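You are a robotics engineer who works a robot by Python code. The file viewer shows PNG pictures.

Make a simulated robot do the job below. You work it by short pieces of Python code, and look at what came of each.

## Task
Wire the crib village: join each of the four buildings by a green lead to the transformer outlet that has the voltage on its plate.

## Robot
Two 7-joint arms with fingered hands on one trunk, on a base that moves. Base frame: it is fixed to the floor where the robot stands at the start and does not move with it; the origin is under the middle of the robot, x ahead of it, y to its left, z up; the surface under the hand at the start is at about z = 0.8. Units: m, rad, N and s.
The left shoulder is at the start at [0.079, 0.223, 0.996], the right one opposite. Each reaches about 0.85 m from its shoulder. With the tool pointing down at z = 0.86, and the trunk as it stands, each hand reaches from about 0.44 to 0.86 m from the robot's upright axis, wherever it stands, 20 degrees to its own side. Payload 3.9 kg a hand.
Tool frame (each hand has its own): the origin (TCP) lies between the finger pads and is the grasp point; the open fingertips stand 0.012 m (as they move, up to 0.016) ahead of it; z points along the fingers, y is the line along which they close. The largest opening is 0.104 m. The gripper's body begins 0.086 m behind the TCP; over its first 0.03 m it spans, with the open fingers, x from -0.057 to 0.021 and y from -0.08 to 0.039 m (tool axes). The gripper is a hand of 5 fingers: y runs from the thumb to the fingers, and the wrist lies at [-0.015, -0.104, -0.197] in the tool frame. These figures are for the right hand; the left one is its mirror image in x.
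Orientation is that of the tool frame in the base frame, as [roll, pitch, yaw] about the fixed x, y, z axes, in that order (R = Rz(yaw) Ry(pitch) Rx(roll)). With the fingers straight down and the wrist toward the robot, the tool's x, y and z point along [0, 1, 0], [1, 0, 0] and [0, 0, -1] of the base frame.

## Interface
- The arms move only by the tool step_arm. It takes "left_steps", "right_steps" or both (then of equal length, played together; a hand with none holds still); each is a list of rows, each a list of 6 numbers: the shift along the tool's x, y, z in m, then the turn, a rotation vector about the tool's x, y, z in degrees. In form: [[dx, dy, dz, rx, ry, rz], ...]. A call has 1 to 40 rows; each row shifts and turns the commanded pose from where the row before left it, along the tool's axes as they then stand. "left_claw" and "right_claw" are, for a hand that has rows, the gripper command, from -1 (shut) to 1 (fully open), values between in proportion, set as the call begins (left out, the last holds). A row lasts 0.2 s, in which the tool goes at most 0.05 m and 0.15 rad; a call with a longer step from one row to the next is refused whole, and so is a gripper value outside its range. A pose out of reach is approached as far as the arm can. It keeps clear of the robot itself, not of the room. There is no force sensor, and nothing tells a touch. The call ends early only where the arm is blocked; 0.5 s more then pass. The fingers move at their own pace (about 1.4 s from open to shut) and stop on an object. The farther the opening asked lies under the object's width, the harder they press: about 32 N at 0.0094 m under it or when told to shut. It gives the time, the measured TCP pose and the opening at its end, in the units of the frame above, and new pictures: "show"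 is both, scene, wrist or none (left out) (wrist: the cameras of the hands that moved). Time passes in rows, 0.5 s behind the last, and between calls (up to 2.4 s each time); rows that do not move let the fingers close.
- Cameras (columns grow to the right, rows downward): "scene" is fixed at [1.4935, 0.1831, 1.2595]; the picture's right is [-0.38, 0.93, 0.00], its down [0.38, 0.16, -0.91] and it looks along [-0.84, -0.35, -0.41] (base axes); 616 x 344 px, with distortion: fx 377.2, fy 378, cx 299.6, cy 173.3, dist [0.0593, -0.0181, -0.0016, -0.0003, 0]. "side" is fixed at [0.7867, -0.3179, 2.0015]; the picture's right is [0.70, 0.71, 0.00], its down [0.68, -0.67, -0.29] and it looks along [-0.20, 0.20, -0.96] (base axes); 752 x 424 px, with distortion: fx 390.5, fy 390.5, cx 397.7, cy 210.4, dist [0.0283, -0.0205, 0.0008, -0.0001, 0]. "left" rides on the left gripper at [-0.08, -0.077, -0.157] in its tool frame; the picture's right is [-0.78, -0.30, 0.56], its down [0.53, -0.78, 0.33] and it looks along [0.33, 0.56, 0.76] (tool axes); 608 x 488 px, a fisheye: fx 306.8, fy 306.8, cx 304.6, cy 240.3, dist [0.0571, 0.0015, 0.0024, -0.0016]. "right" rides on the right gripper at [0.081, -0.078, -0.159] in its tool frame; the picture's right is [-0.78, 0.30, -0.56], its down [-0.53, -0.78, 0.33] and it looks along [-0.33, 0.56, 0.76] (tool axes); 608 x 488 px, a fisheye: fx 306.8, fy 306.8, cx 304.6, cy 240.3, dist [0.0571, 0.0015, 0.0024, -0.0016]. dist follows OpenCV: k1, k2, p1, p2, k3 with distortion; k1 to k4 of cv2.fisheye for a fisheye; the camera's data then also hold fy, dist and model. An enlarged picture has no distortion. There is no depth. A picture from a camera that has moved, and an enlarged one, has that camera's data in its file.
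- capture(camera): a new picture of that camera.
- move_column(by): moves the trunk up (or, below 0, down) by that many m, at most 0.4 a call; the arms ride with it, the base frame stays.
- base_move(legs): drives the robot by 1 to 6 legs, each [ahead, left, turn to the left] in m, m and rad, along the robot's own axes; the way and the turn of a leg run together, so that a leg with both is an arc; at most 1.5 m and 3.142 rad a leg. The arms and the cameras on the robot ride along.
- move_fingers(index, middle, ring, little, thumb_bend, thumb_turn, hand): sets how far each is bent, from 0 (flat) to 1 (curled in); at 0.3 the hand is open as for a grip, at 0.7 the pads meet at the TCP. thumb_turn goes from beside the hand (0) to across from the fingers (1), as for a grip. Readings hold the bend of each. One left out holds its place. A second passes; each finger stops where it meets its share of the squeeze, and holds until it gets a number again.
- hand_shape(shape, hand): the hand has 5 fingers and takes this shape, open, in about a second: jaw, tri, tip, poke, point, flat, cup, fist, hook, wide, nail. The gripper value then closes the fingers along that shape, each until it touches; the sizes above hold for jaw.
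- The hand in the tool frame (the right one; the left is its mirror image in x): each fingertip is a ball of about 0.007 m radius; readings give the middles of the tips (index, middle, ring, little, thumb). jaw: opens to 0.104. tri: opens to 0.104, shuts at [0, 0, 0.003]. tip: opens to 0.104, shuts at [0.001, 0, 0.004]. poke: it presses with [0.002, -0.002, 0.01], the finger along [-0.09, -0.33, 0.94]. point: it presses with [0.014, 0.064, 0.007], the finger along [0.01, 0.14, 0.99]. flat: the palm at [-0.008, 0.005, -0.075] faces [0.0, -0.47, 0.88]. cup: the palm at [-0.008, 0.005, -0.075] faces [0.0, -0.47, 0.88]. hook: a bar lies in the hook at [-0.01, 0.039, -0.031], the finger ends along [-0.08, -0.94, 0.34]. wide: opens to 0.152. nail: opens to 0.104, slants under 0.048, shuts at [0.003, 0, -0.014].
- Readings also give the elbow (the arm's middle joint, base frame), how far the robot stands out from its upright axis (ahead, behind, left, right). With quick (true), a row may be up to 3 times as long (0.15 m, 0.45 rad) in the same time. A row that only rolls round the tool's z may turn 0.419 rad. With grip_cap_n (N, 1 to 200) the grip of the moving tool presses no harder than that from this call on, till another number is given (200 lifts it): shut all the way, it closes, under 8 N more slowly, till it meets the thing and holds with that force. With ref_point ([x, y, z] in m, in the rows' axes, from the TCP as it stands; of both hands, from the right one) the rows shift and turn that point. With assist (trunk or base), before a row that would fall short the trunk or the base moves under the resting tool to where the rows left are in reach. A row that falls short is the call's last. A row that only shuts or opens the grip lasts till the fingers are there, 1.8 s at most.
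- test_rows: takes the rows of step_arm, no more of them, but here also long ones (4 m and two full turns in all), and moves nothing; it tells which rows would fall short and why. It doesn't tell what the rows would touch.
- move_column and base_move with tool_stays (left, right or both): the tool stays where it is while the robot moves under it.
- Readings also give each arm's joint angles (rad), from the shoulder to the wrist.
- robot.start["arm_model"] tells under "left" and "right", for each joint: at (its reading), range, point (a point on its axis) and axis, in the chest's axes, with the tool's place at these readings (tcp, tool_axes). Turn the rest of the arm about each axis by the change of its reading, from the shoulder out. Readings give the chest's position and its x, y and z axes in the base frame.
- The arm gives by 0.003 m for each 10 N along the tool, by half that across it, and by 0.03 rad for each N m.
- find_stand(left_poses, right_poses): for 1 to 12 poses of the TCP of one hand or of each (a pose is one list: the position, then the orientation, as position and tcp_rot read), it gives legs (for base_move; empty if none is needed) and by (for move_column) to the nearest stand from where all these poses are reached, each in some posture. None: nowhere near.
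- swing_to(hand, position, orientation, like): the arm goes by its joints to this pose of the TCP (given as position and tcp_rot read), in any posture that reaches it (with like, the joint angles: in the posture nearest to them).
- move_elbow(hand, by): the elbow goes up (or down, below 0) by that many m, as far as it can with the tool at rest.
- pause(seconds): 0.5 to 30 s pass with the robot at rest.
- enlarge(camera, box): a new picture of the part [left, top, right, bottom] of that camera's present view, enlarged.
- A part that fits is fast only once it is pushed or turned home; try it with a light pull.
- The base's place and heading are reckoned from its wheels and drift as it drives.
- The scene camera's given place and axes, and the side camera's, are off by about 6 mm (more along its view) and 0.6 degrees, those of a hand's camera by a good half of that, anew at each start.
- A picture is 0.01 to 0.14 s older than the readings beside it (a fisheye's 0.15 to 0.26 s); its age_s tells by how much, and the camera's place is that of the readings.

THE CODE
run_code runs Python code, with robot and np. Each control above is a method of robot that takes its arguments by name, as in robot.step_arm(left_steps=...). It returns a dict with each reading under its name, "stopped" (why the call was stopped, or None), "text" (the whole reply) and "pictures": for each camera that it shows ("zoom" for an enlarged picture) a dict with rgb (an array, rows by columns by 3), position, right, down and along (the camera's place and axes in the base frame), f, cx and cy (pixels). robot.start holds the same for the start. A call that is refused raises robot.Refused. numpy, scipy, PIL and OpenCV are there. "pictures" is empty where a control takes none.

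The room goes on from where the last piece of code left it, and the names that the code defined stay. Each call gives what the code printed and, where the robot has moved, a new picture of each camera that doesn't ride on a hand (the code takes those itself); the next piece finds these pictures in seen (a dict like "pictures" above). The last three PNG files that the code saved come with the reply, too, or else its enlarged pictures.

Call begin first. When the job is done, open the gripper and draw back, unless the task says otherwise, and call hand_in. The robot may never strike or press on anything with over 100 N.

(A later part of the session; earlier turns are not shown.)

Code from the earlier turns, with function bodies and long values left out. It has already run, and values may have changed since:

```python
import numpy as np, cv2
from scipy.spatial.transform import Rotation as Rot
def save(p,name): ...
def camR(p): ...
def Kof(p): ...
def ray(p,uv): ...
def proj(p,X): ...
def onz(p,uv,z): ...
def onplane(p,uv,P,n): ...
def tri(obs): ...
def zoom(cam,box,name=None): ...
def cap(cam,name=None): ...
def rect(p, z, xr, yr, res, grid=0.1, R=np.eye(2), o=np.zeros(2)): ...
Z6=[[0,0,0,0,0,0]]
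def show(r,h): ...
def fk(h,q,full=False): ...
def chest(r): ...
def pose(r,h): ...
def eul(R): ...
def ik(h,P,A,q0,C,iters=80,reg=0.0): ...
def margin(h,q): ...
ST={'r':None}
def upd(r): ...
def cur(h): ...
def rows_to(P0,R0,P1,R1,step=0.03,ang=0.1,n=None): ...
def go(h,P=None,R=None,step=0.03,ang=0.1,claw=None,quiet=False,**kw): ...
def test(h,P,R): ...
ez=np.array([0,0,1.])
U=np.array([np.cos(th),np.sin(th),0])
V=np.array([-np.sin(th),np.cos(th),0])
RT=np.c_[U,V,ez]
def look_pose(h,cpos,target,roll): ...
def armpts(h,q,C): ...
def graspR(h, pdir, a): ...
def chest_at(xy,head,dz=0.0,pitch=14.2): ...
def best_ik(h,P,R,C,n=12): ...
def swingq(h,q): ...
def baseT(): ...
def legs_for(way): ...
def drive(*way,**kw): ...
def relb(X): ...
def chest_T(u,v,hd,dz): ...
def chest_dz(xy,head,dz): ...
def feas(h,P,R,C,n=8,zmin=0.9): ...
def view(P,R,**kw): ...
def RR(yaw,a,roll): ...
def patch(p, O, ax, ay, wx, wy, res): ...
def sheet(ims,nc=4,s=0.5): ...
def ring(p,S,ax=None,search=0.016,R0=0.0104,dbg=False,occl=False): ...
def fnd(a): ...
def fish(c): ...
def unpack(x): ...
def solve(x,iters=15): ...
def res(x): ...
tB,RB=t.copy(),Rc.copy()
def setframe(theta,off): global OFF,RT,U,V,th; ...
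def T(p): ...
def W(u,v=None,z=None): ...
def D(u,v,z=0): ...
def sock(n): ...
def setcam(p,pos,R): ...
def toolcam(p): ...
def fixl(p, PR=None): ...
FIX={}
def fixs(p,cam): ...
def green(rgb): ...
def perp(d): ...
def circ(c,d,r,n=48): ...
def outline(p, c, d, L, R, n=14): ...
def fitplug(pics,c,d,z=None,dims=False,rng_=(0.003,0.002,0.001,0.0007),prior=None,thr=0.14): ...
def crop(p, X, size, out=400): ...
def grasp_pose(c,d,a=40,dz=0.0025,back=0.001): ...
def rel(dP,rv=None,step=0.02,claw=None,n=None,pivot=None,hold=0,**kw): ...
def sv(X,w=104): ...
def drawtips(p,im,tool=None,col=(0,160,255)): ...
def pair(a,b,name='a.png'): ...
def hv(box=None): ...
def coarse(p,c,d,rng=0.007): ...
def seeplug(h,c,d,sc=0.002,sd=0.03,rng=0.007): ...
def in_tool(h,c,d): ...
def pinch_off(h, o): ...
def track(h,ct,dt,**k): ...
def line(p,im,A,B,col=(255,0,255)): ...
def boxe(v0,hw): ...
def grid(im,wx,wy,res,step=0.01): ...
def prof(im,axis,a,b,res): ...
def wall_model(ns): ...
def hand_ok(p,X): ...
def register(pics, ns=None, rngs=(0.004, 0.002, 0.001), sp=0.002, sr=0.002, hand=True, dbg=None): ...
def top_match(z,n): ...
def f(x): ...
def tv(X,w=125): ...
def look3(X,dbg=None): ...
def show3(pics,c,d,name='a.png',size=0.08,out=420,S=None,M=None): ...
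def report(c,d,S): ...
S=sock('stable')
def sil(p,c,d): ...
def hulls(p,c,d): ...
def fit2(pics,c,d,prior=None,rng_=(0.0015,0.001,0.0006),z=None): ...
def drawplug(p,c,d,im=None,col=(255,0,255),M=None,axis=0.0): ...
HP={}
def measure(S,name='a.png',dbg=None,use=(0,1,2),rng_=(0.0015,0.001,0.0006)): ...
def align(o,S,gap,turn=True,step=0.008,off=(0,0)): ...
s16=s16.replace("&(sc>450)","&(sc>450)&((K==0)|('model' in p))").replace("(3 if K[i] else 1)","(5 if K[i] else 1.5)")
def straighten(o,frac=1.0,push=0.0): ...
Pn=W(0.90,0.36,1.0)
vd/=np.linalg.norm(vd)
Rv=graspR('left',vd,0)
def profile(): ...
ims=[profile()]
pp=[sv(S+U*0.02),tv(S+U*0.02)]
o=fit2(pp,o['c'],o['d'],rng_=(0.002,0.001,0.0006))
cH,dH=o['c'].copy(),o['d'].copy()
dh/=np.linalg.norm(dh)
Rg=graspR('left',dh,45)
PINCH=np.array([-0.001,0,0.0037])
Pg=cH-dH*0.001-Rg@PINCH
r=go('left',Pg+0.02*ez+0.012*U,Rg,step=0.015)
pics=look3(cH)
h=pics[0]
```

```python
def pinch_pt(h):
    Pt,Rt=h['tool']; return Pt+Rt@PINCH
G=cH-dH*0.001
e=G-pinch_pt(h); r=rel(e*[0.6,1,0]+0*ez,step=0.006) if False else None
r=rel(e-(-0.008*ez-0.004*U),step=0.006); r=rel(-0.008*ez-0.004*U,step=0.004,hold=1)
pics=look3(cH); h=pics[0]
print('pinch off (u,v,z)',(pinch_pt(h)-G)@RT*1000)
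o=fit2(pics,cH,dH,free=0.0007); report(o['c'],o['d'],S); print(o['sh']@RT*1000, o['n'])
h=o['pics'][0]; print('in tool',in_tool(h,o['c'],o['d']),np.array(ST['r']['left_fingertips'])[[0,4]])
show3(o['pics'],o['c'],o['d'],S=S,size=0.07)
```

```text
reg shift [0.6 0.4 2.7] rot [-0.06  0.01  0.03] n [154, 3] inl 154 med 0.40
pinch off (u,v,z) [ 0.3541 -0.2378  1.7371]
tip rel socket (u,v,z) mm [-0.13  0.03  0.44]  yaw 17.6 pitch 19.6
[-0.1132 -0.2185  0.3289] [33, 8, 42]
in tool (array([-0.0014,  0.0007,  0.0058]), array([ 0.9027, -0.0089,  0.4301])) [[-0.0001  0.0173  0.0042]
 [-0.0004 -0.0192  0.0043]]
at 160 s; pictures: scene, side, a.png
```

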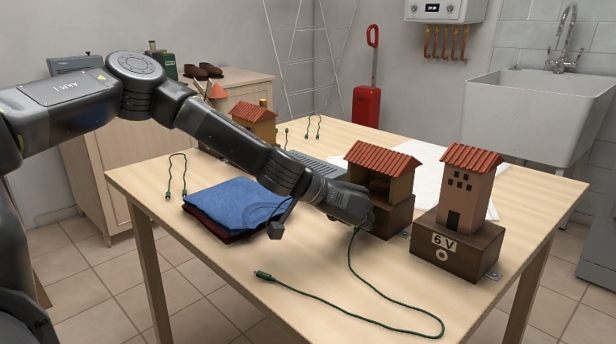

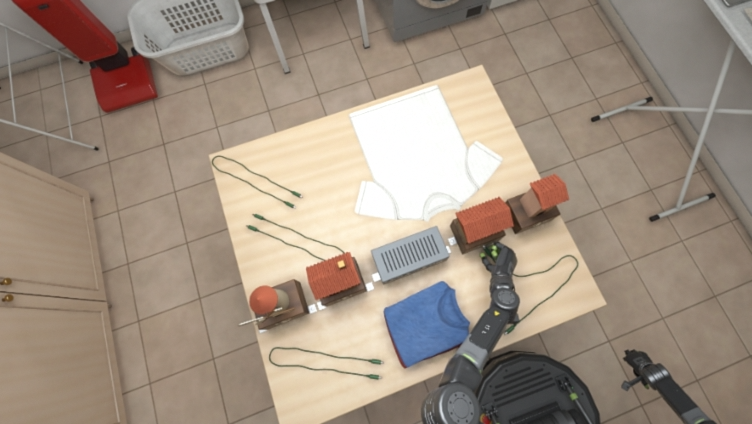

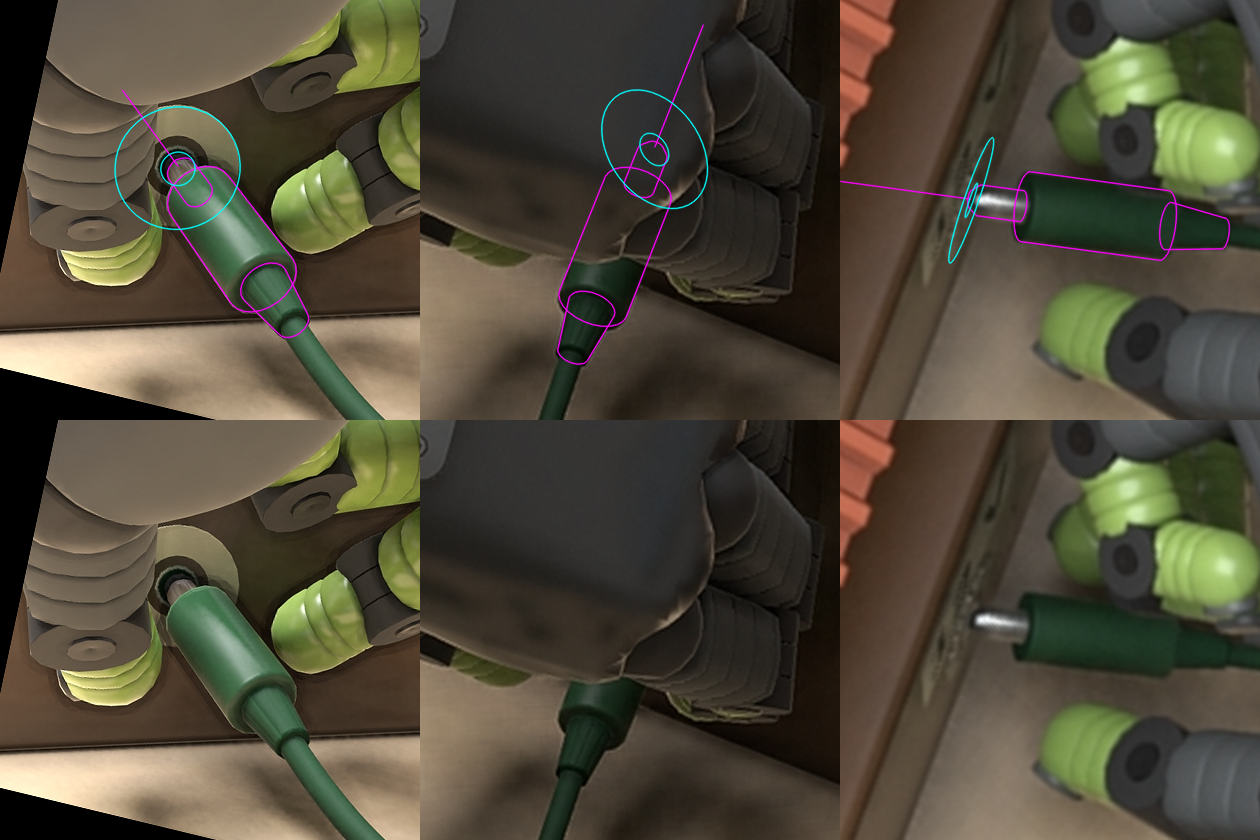

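```python
r=rel(-0.002*ez+0.0004*V,hold=1)
r=upd(robot.step_arm(left_steps=Z6,left_claw=-1,grip_cap_n=5)); show(r,'left')
r=upd(robot.pause(seconds=0.6)); show(r,'left')
HP['c'],HP['d']=np.array([-0.001,0.0,0.004]),np.array([0.9027,-0.0089,0.4301])
o=measure(S)
```

```text
left tip w 0.0096 bend [0.66, 0.94, 0.97, 0.98, 0.67, 1.0]
[[-0.0021  0.0122  0.0045]
 [ 0.0079 -0.0041 -0.0486]
 [ 0.0245 -0.007  -0.0582]
 [ 0.0361 -0.0078 -0.0648]
 [ 0.0004 -0.0117  0.0031]]
left tip w 0.0094 bend [0.66, 0.98, 1.0, 1.0, 0.67, 1.0]
[[-0.0021  0.0122  0.0045]
 [ 0.0081 -0.0042 -0.0545]
 [ 0.0258 -0.0063 -0.0633]
 [ 0.0362 -0.0065 -0.0689]
 [ 0.0004 -0.0117  0.0031]]
reg shift [-0.4  0.4  0.4] rot [-0.03 -0.   -0.02] n [155, 1] inl 154 med 0.39
 cam shift [-0.4 -0.1 -0.1]
 n [26, 7, 27] med 0.30 slip mm [-0.5 -0.3  2.3] turn 1.1 in tool [ 0.8 -0.2  2.4] [ 0.895 -0.009  0.446] w 0.0094
tip rel socket (u,v,z) mm [-0.04  0.14  0.36]  yaw 17.5 pitch 18.5
at 163 s; pictures: scene, side, a.png
```

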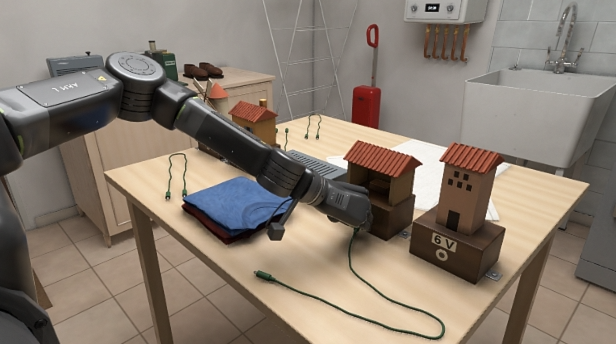

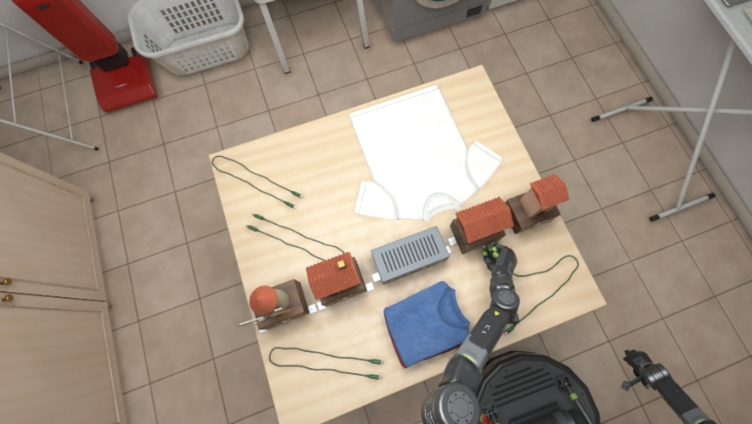

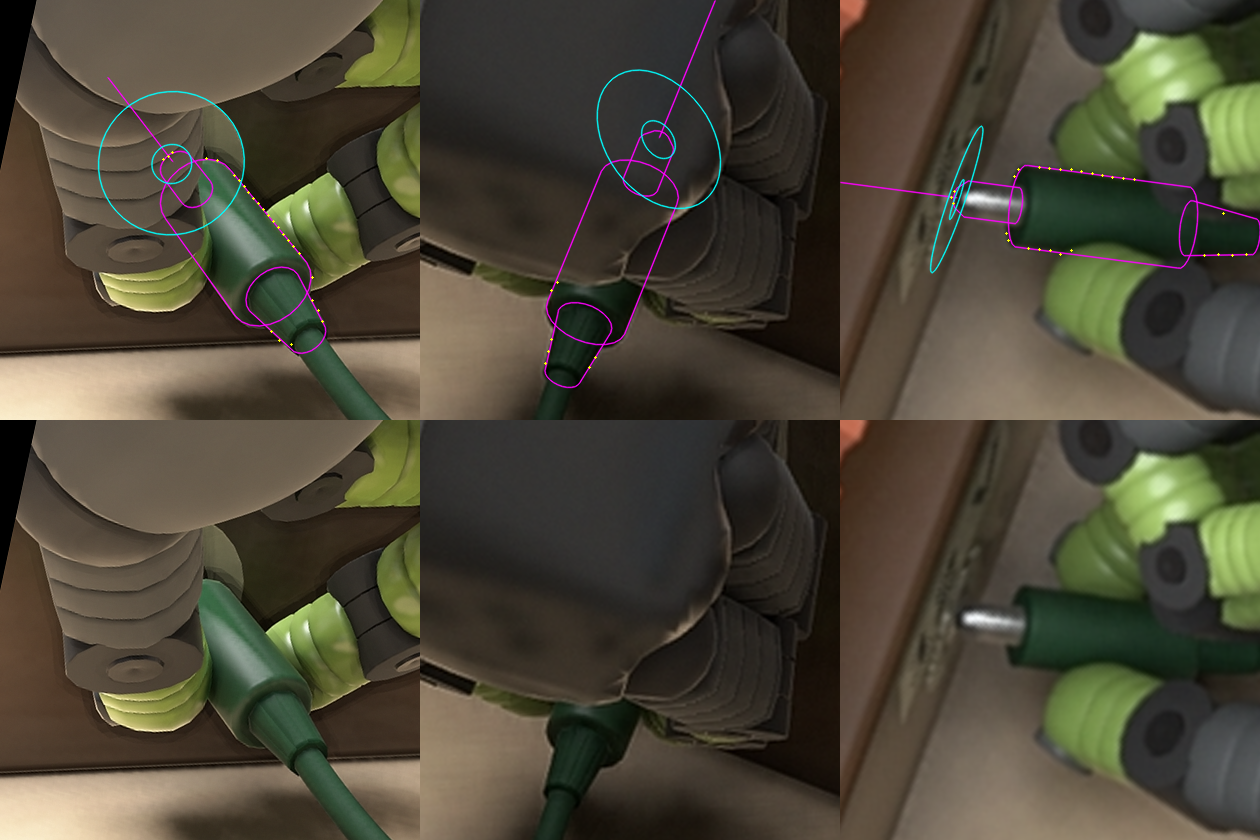

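```python
P0,R0=cur('left'); piv=P0+R0@(HP['c']+HP['d']*0.022)
r=rel(np.zeros(3),rv=ez*np.radians(-17.5),pivot=piv,n=8,hold=1); o=measure(S,None)
r=rel(-U*0.001-V*o['e'][1]*1e-3-ez*o['e'][2]*1e-3,hold=1); o=measure(S)
```

```text
reg shift [-0.1  1.4  0.3] rot [-0.05 -0.01  0.02] n [150, 1] inl 150 med 0.35
 cam shift [-0.6 -0.1  0.1]
 n [26, 6, 32] med 0.48 slip mm [ 0.4 -0.3  0.2] turn 1.4 in tool [ 0.2 -0.3  1.7] [ 0.89  -0.032  0.455] w 0.0093
tip rel socket (u,v,z) mm [ 0.75 -0.51  0.48]  yaw 1.5 pitch 18.0
reg shift [0.9 0.4 1.8] rot [-0.13  0.   -0.04] n [151, 1] inl 151 med 0.44
 cam shift [-0.7 -0.2 -0.1]
 n [27, 5, 28] med 0.36 slip mm [-2.   0.4 -0.4] turn 0.3 in tool [0.9 0.2 2.8] [ 0.89  -0.026  0.454] w 0.0093
tip rel socket (u,v,z) mm [-0.42  0.05 -0.59]  yaw 1.2 pitch 18.0
at 165 s; pictures: scene, side, a.png
```

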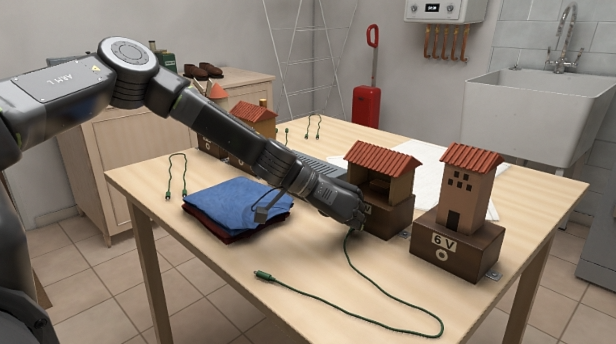

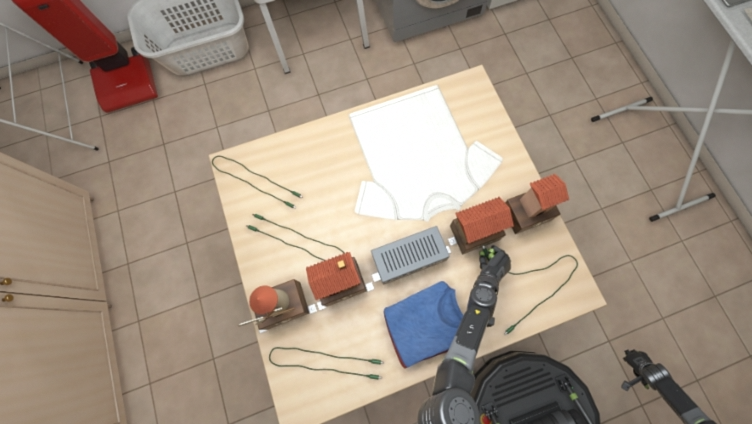

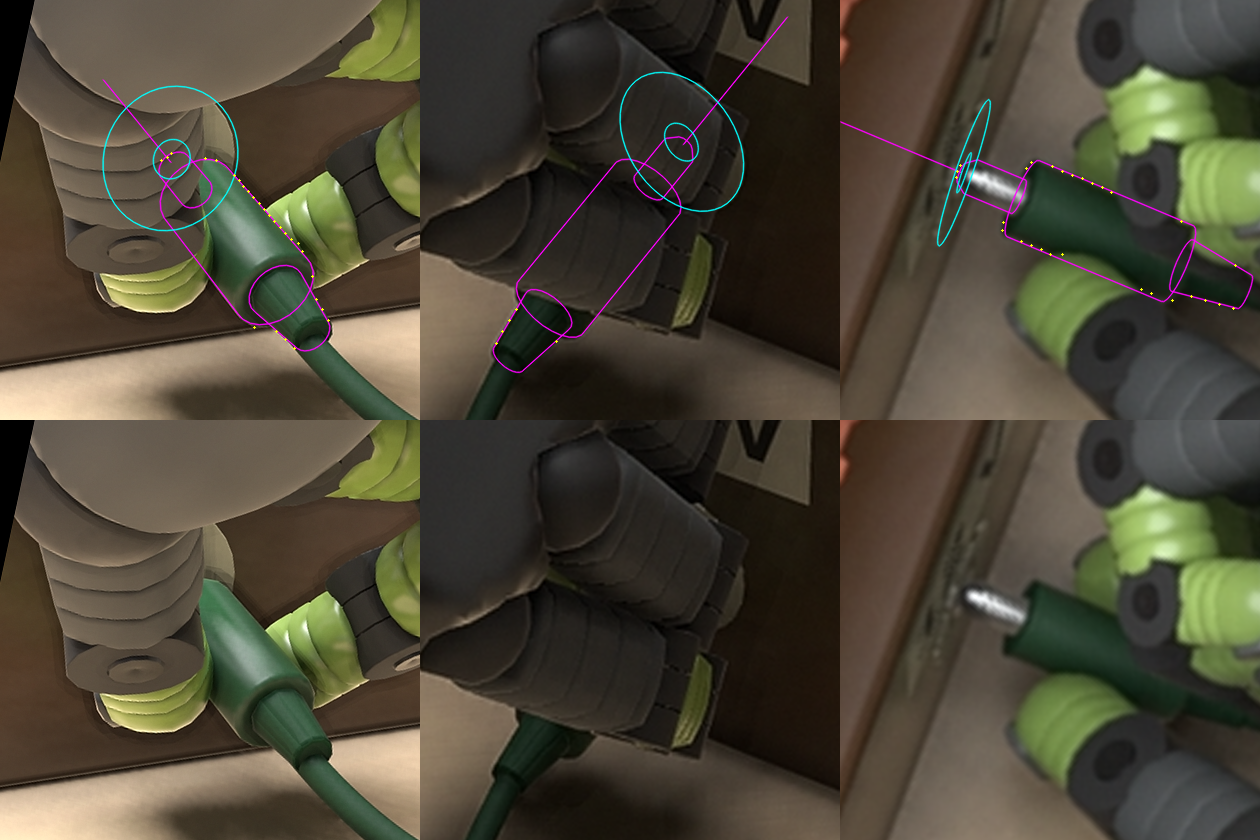

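```python
r=rel(-U*0.001,hold=0)
r=rel(ez*0.004+U*0.0002,step=0.001,hold=1)
dv=Rot.from_rotvec([0,np.radians(-6),0]).apply(HP['d']); HP['d']=dv
o=measure(S,rng_=(0.002,0.0015,0.001,0.0006))
```

```text
reg shift [-0.2  0.9  1.4] rot [-0.07 -0.   -0.03] n [147, 1] inl 147 med 0.37
 cam shift [ 0.   0.8 -0.5]
 n [24, 4, 31] med 0.40 slip mm [ 0.9 -0.7  0.4] turn 1.4 in tool [ 0.9 -1.2  1.5] [ 0.843 -0.048  0.536] w 0.0093
tip rel socket (u,v,z) mm [-0.57 -0.55  0.96]  yaw 2.3 pitch 12.5
at 167 s; pictures: scene, side, a.png
```

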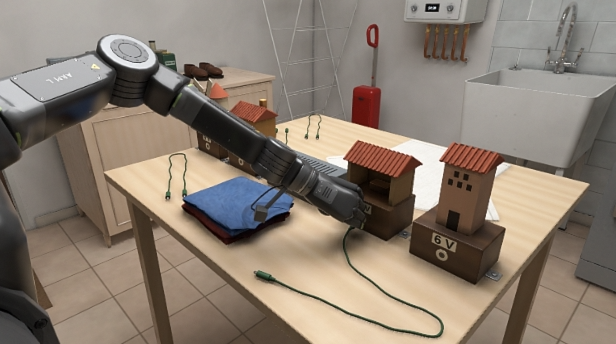

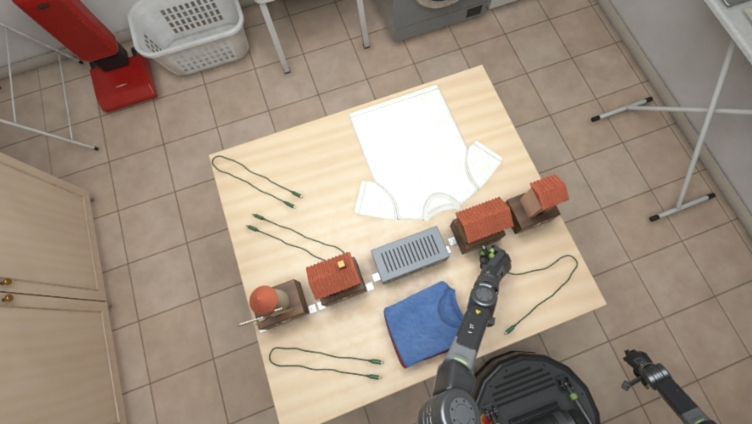

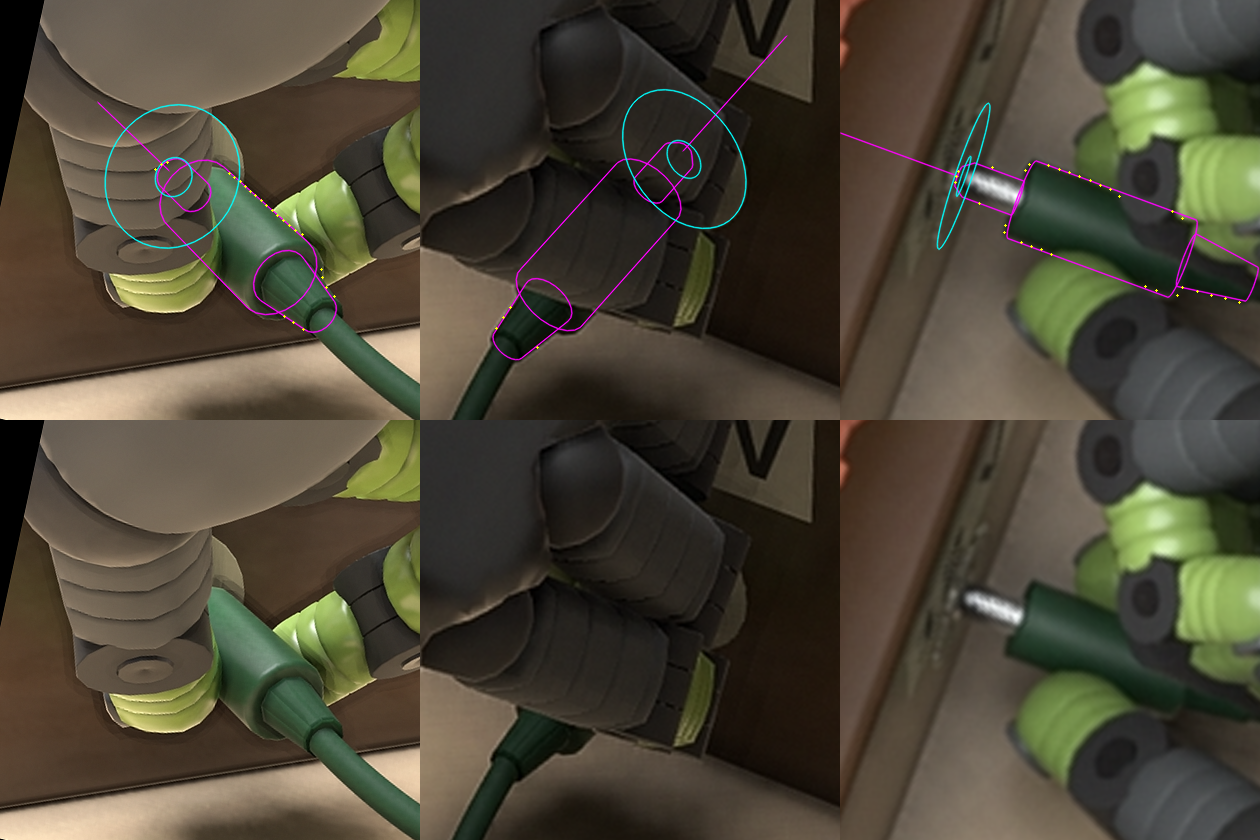

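```python
r=rel(ez*0.0045-U*0.0002-V*0.0004,step=0.001,hold=1)
HP['d']=Rot.from_rotvec([0,np.radians(-10),0]).apply(HP['d'])
o=measure(S,rng_=(0.002,0.0015,0.001,0.0006))
```

```text
reg shift [-3.5  4.   0.5] rot [-0.14 -0.04  0.07] n [153, 4] inl 148 med 0.39
 cam shift [-0.5 -0.7 -0.1]
 n [22, 3, 28] med 0.48 slip mm [ 2.5 -2.5  0. ] turn 1.8 in tool [-1.2 -2.9 -0.7] [ 0.715 -0.047  0.697] w 0.0078
tip rel socket (u,v,z) mm [-1.81 -0.77  1.71]  yaw 2.3 pitch 0.8
at 169 s; pictures: scene, side, a.png
```

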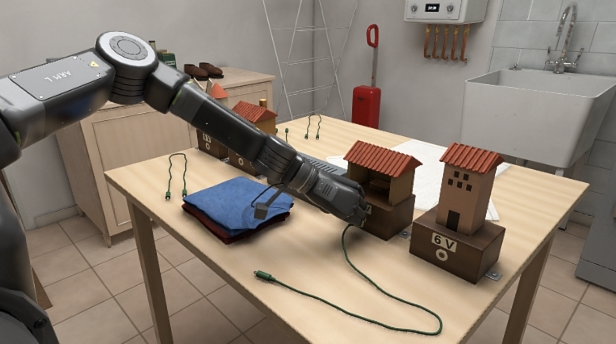

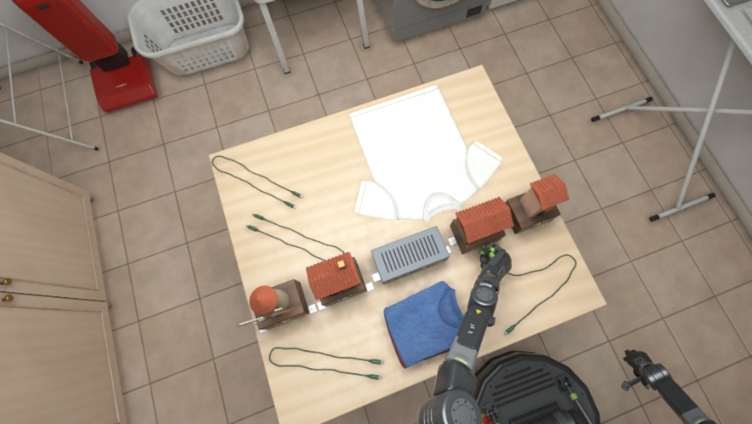

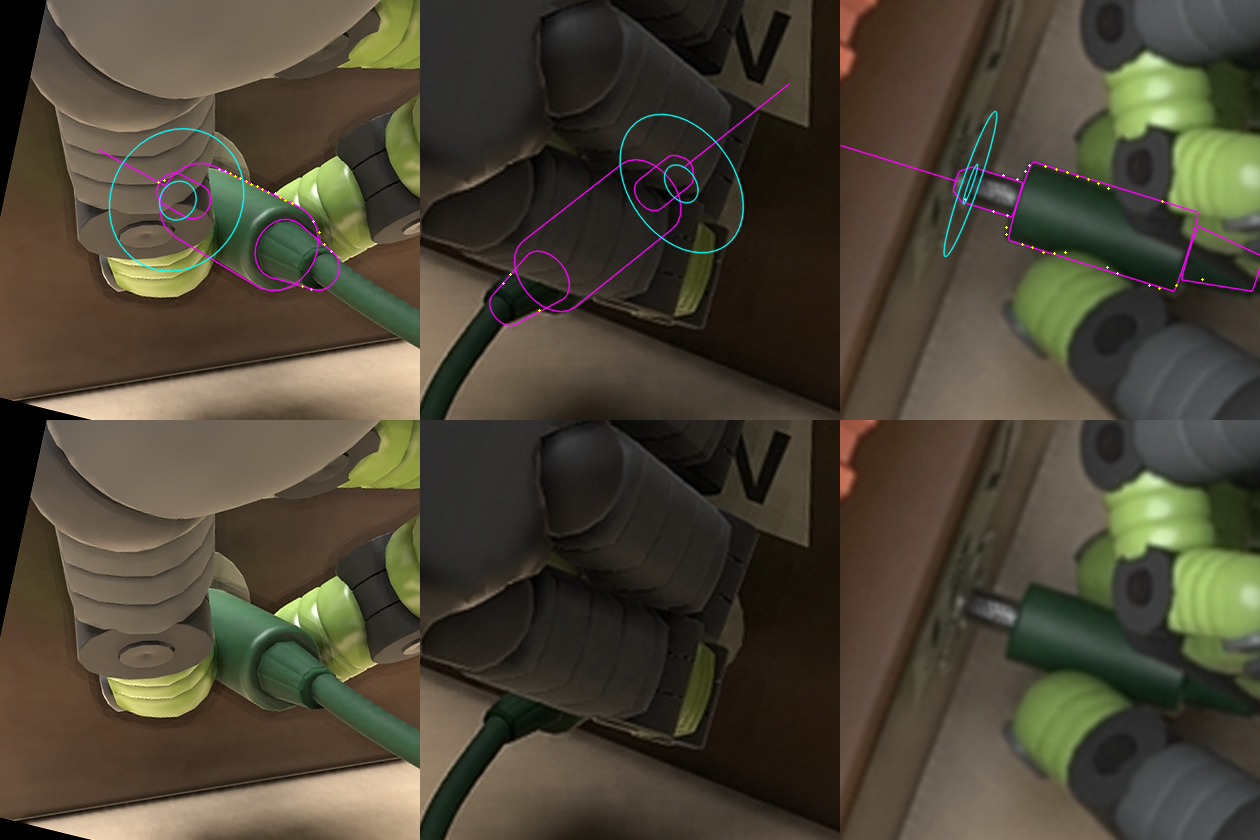

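```python
src20=r'''
BIAS=np.array([-0.0002,0.0006,0.0012])
def look3(X,dbg=None):
    pf=fixl(cap('left')); h=hv([240,240,355,355]); b=RT@BIAS
    for p in (pf,h): p['position']=p['position']+b; p['read']=p['tool']; p['tool']=(p['tool'][0]+b,p['tool'][1])
    (pf,h),x,info=register([pf,h],dbg=dbg,rngs=(0.0022,0.0012,0.0007),sp=0.0008,sr=0.0015); print(info)
    return h,sv(X),tv(X)
'''
open('util.py','a').write(src20); exec(src20)
HP['c']=np.array([0.0009,-0.001,0.0015])
dbg=[]; o=measure(S,dbg=dbg,rng_=(0.002,0.0015,0.001,0.0006)); pair(cv2.resize(dbg[0][100:420,180:420],None,fx=2,fy=2,interpolation=cv2.INTER_NEAREST),dbg[1],'b.png')
show(ST['r'],'left')
```

```text
reg shift [-1.7  1.2 -0.6] rot [-0.11 -0.02  0.07] n [148, 5] inl 150 med 0.33
 cam shift [-0.3 -0.3  0.2]
 n [18, 3, 30] med 0.30 slip mm [ 1.  -0.7 -0.6] turn 2.4 in tool [-0.5 -1.4  1.2] [ 0.702 -0.011  0.712] w 0.0078
tip rel socket (u,v,z) mm [-1.72 -0.14  0.86]  yaw 0.3 pitch -0.3
left tip w 0.0078 bend [0.66, 0.98, 0.99, 1.0, 0.68, 1.0]
[[-0.0021  0.0122  0.0045]
 [ 0.0075 -0.0035 -0.0552]
 [ 0.0244 -0.0064 -0.0624]
 [ 0.037  -0.0076 -0.0684]
 [ 0.0006 -0.0113  0.003 ]]
at 169 s; pictures: a.png, b.png
```

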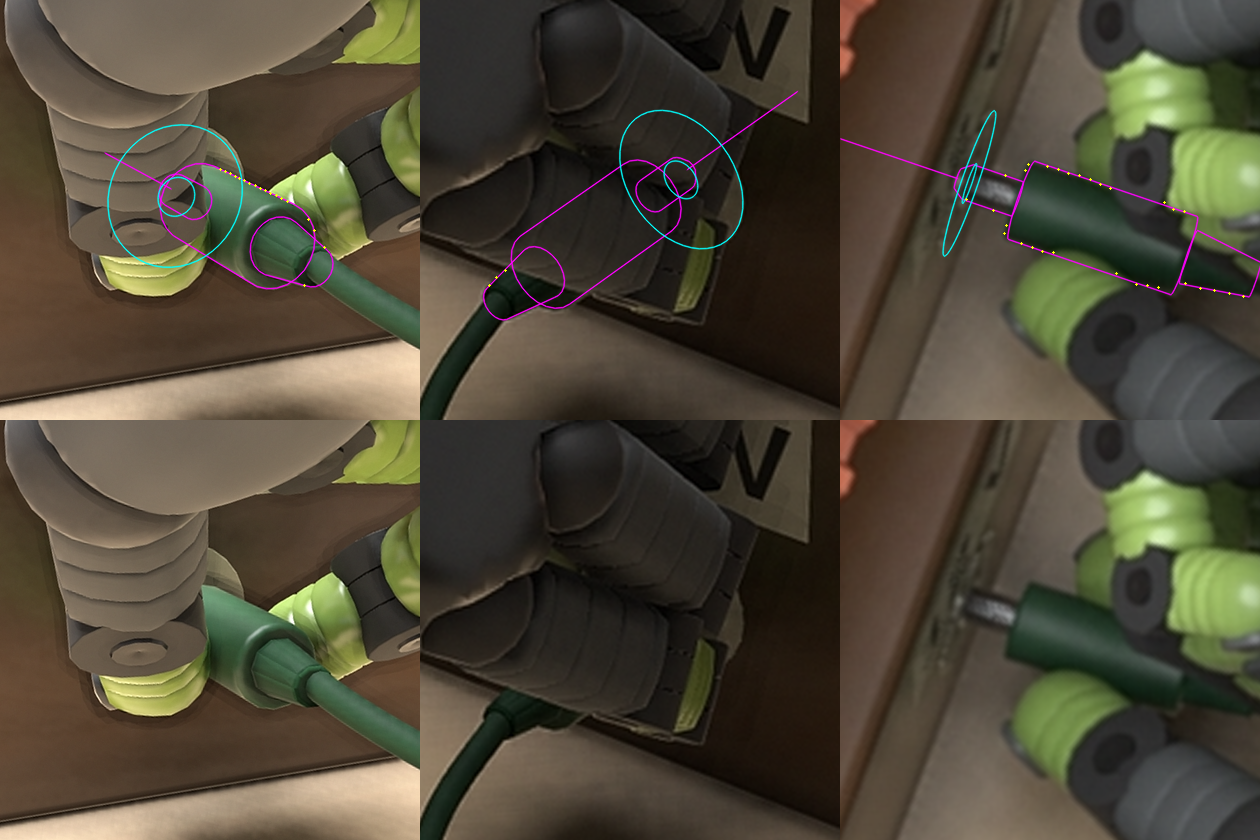

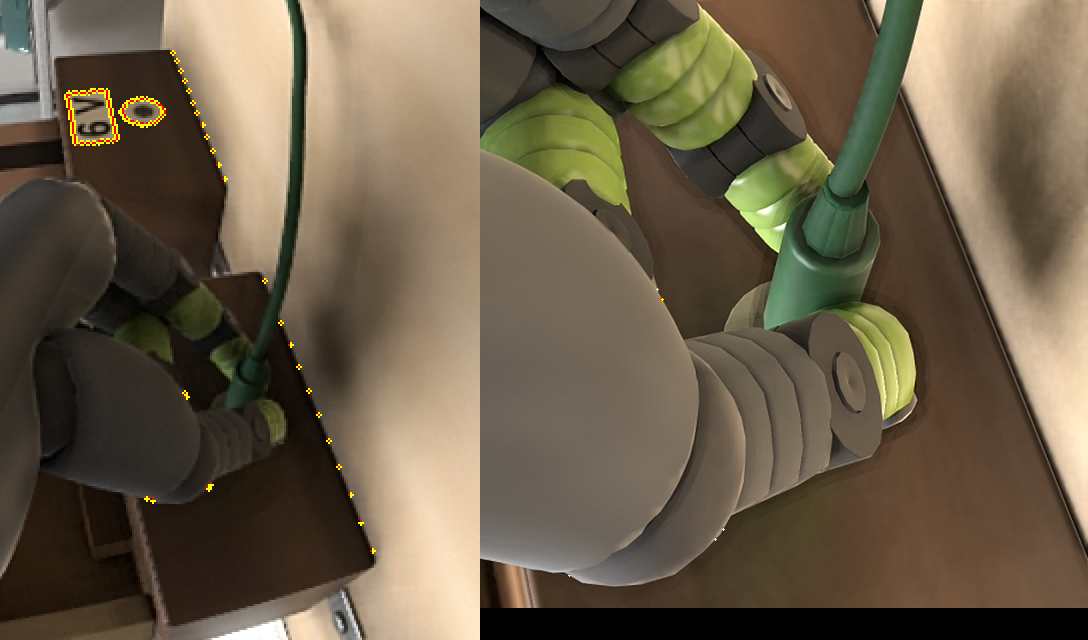

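```python
s16=s16.replace("                if abs(ts[k])>w-0.3 or d[k]<5 or hi<1.3*lo: continue\n","                if abs(ts[k])>w-0.3 or d[k]<5 or hi<1.3*lo: continue\n                a_=S[max(0,k-8)]; cc=p['rgb'][int(np.clip(round(a_[1]),0,g.shape[0]-1)),int(np.clip(round(a_[0]),0,g.shape[1]-1))].astype(float)\n                if K[i]==0 and not((cc[0]-cc[2])>0.17*cc[0] and cc[1]<1.08*cc[0]): continue\n")
exec(s16); open('util.py','a').write(s16)
r=upd(robot.step_arm(left_steps=Z6*3,left_claw=-1,grip_cap_n=22)); show(r,'left')
o=measure(S,None)
r=rel(-U*0.003,step=0.001,hold=1); o=measure(S,rng_=(0.002,0.0015,0.001,0.0006)); print(T(HP['pics'][0]['read'][0]))
```

```text
left tip w 0.0078 bend [0.67, 1.0, 1.0, 1.0, 0.68, 1.0]
[[-0.002   0.0113  0.0036]
 [ 0.0079 -0.0032 -0.0581]
 [ 0.025  -0.0051 -0.0647]
 [ 0.0367 -0.0052 -0.069 ]
 [ 0.0007 -0.0103  0.0033]]
reg shift [-0.9  0.7 -0.4] rot [-0.14 -0.02  0.02] n [147, 4] inl 147 med 0.31
 cam shift [-0.2 -0.4 -0.3]
 n [18, 5, 29] med 0.25 slip mm [-0.8  0.4 -0. ] turn 1.9 in tool [ 0.1 -0.6  1.4] [ 0.678 -0.008  0.735] w 0.0078
tip rel socket (u,v,z) mm [-1.78 -0.02  0.05]  yaw 0.0 pitch -2.2
reg shift [ 0.1  1.3 -0.1] rot [-0.04 -0.02 -0.03] n [148, 5] inl 151 med 0.28
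 cam shift [-0.2 -0.3 -0.2]
 n [18, 4, 26] med 0.30 slip mm [ 0.6 -0.6 -0. ] turn 1.6 in tool [-0.4 -0.9  0.7] [ 0.666 -0.03   0.745] w 0.0085
tip rel socket (u,v,z) mm [-2.33 -0.1   0.35]  yaw 1.2 pitch -3.1
[0.7351 0.3546 0.8324]
at 171 s; pictures: scene, side, a.png
```

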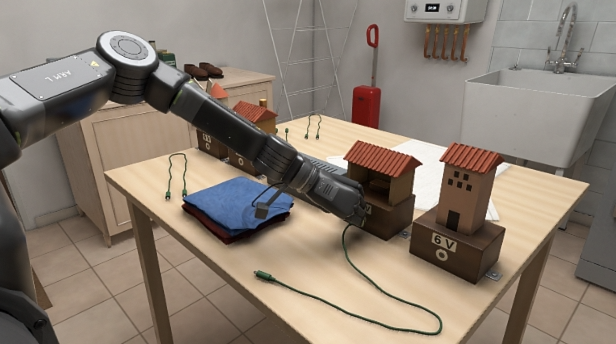

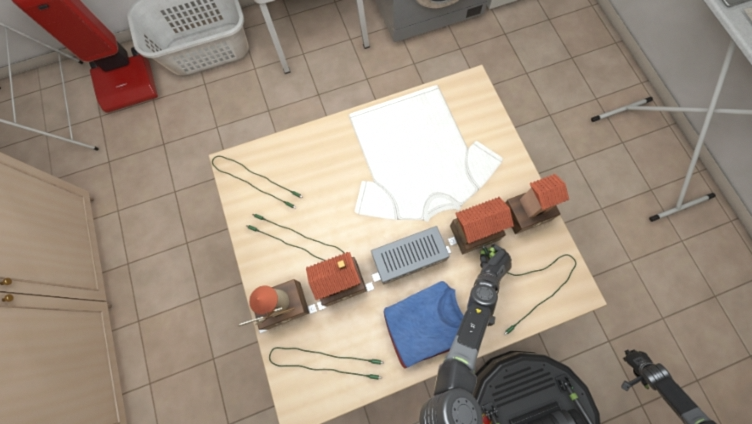

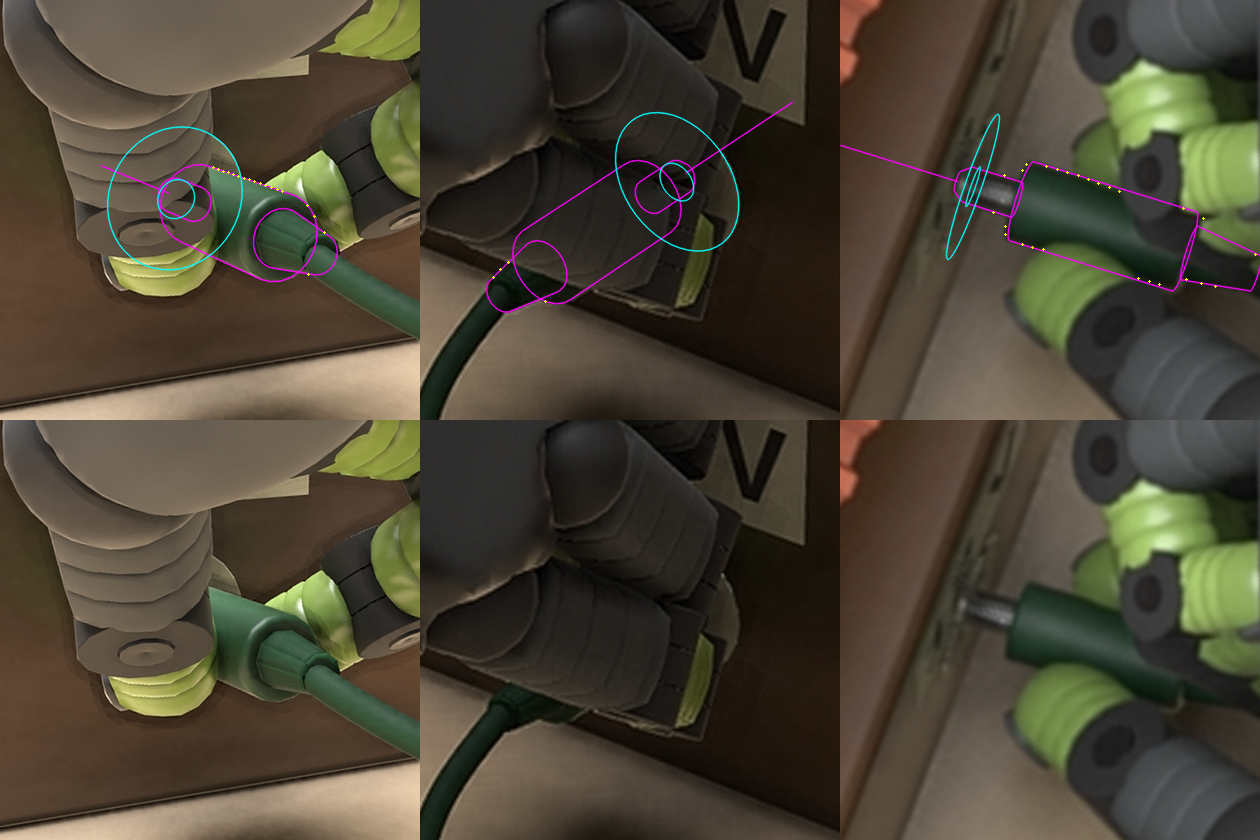

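```python
def square(o,k=1.0):
    dd=o['d']@RT; return rel(k*0.022*(V*dd[1]+ez*dd[2]),hold=0)
r=upd(robot.step_arm(left_steps=Z6,left_claw=-1,grip_cap_n=200))
square(o)
r=rel(-U*0.002,step=0.001,hold=1); o=measure(S,rng_=(0.002,0.0015,0.001,0.0006)); print(T(HP['pics'][0]['read'][0]),np.array(r['left_fingertips'])[[0,4]])
```

```text
reg shift [-0.4  0.5 -0.3] rot [-0.12 -0.02 -0.  ] n [146, 3] inl 145 med 0.35
 cam shift [ 0.2 -0.2 -0.7]
 n [17, 5, 20] med 0.37 slip mm [-0.6  1.2 -0.5] turn 0.5 in tool [0.3 0.4 1.2] [ 0.667 -0.022  0.745] w 0.0066
tip rel socket (u,v,z) mm [-3.51  0.37 -0.61]  yaw 0.6 pitch -3.2
[0.7348 0.3543 0.8321] [[-0.0005  0.0099  0.003 ]
 [-0.0014 -0.0089  0.0012]]
at 173 s; pictures: scene, side, a.png
```

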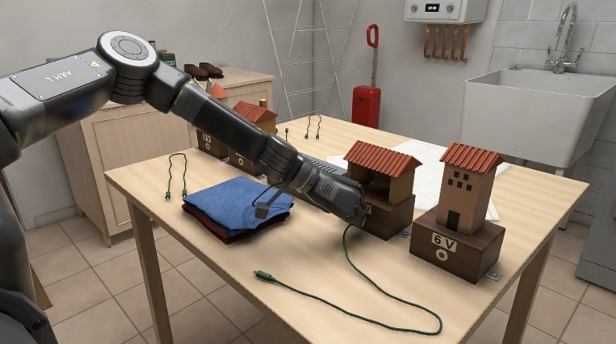

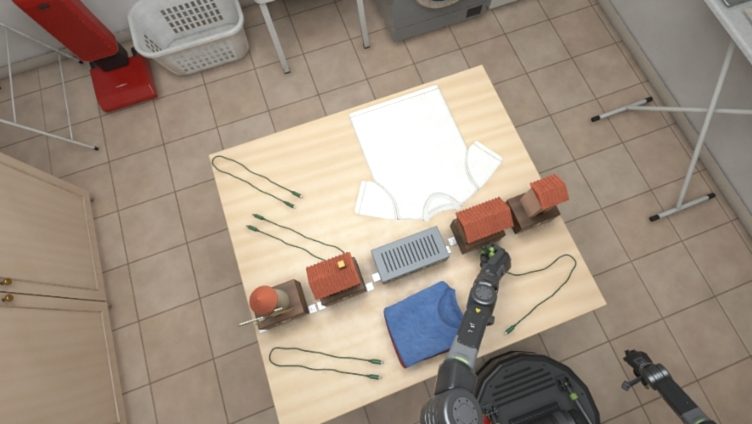

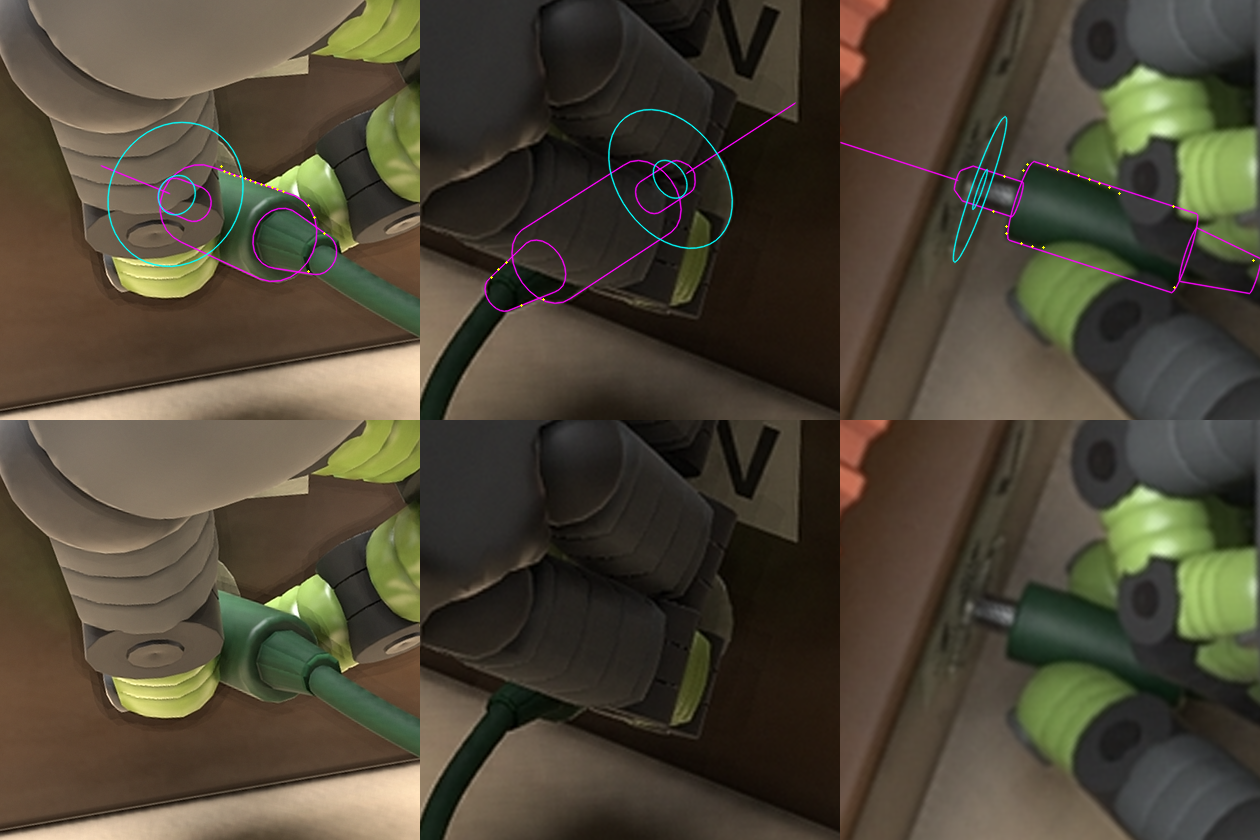

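```python
r=rel(-U*0.0025-ez*0.0005,step=0.001,hold=1); o=measure(S,rng_=(0.002,0.0015,0.001,0.0006)); print(T(HP['pics'][0]['read'][0]),np.array(r['left_fingertips'])[[0,4]])
```

```text
reg shift [-0.   0.7 -0.4] rot [-0.11 -0.02 -0.03] n [142, 5] inl 140 med 0.28
 cam shift [-0.4 -0.1  0.3]
 n [19, 3, 18] med 0.29 slip mm [ 1.1 -1.3  0.9] turn 4.4 in tool [-0.4 -0.8 -0.3] [ 0.699 -0.083  0.71 ] w 0.0066
tip rel socket (u,v,z) mm [-4.34 -0.79  1.34]  yaw 4.0 pitch -0.5
[0.7327 0.3554 0.8315] [[-0.0005  0.0099  0.003 ]
 [-0.0014 -0.0089  0.0012]]
at 174 s; pictures: scene, side, a.png
```

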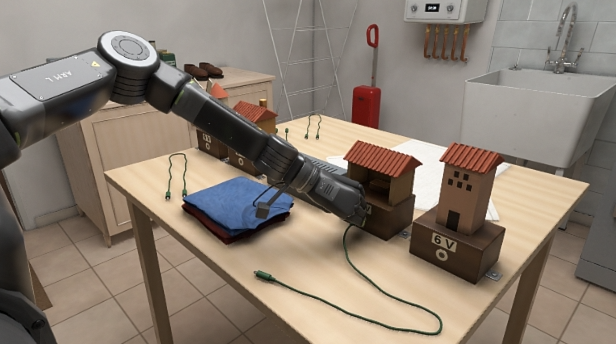

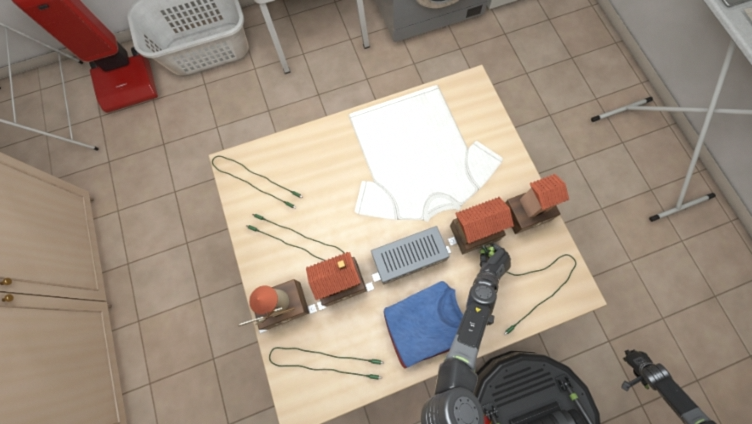

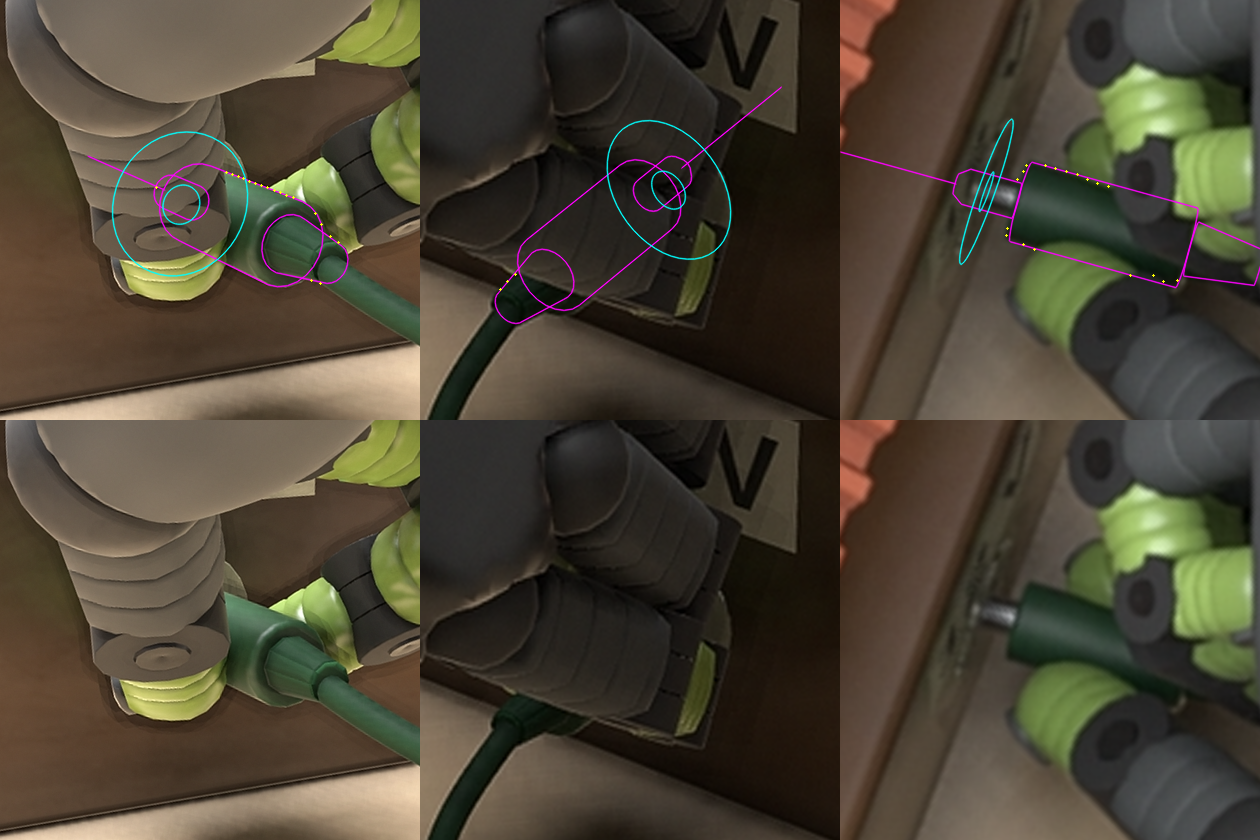

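```python
src21=r'''
def measure(S,name='a.png',dbg=None,rng_=(0.002,0.0015,0.001,0.0006),inhole=False):
    pics=look3(S+U*0.02,dbg); Pt,Rt=pics[0]['tool']
    c0,d0=Pt+Rt@HP['c'],Rt@HP['d']
    def prior(cc,dd):
        r=[(cc-c0)/0.0015,(dd-d0)/0.06]
        if inhole:
            m=cc+dd*(((S-cc)@U)/(dd@U))-S; r.append([m@V/0.0002,m[2]/0.0002])
        return np.concatenate(r)
    o=fit2(pics,c0,d0,prior=prior,rng_=rng_,free=0.0007)
    pics=list(pics); pics[0]=o['pics'][0]
    ct,dt=in_tool(pics[0],o['c'],o['d'])
    print(' n',o['n'],'med %.2f'%o['med'],'cam',(o['sh']@RT*1000).round(1),'in tool',(ct*1000).round(1),dt.round(3),'w',ST['r']['left_grip_width'],'tcp',(T(pics[0]['tool'][0])*1000).round(1))
    HP.update(c=ct,d=dt,o=o,pics=pics); o['e']=report(o['c'],o['d'],S)
    if name: show3(pics,o['c'],o['d'],name,S=S,M=o['M'],size=0.06)
    return o
def square(o,k=1.0):
    dd=o['d']@RT; return rel(k*0.022*(V*dd[1]+ez*dd[2]),hold=0)
'''
open('util.py','a').write(src21); exec(src21)
o=measure(S,None,inhole=True)
r=rel(-U*0.0025,step=0.001,hold=1); o=measure(S,inhole=True); print(np.array(r['left_fingertips'])[[0,4]])
```

```text
reg shift [-0.   0.7 -0.4] rot [-0.11 -0.02 -0.02] n [142, 5] inl 140 med 0.29
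 n [18, 3, 15] med 0.29 cam [-0.3 -0.5 -0.4] in tool [-0.5 -0.4 -0.1] [ 0.687 -0.049  0.725] w 0.0066 tcp [732.2 356.2 831.6]
tip rel socket (u,v,z) mm [-4.37 -0.03 -0.07]  yaw 2.1 pitch -1.6
reg shift [ 0.3  0.4 -0.2] rot [-0.08 -0.02 -0.04] n [144, 3] inl 138 med 0.38
 n [20, 5, 15] med 0.21 cam [-0.1 -0.2 -0.3] in tool [-0.7 -0.2  0. ] [ 0.694 -0.072  0.717] w 0.0066 tcp [731.5 356.4 831.7]
tip rel socket (u,v,z) mm [-5.02 -0.13 -0.07]  yaw 3.3 pitch -1.2
[[-0.0005  0.0099  0.003 ]
 [-0.0016 -0.0085  0.0018]]
at 175 s; pictures: scene, side, a.png
```

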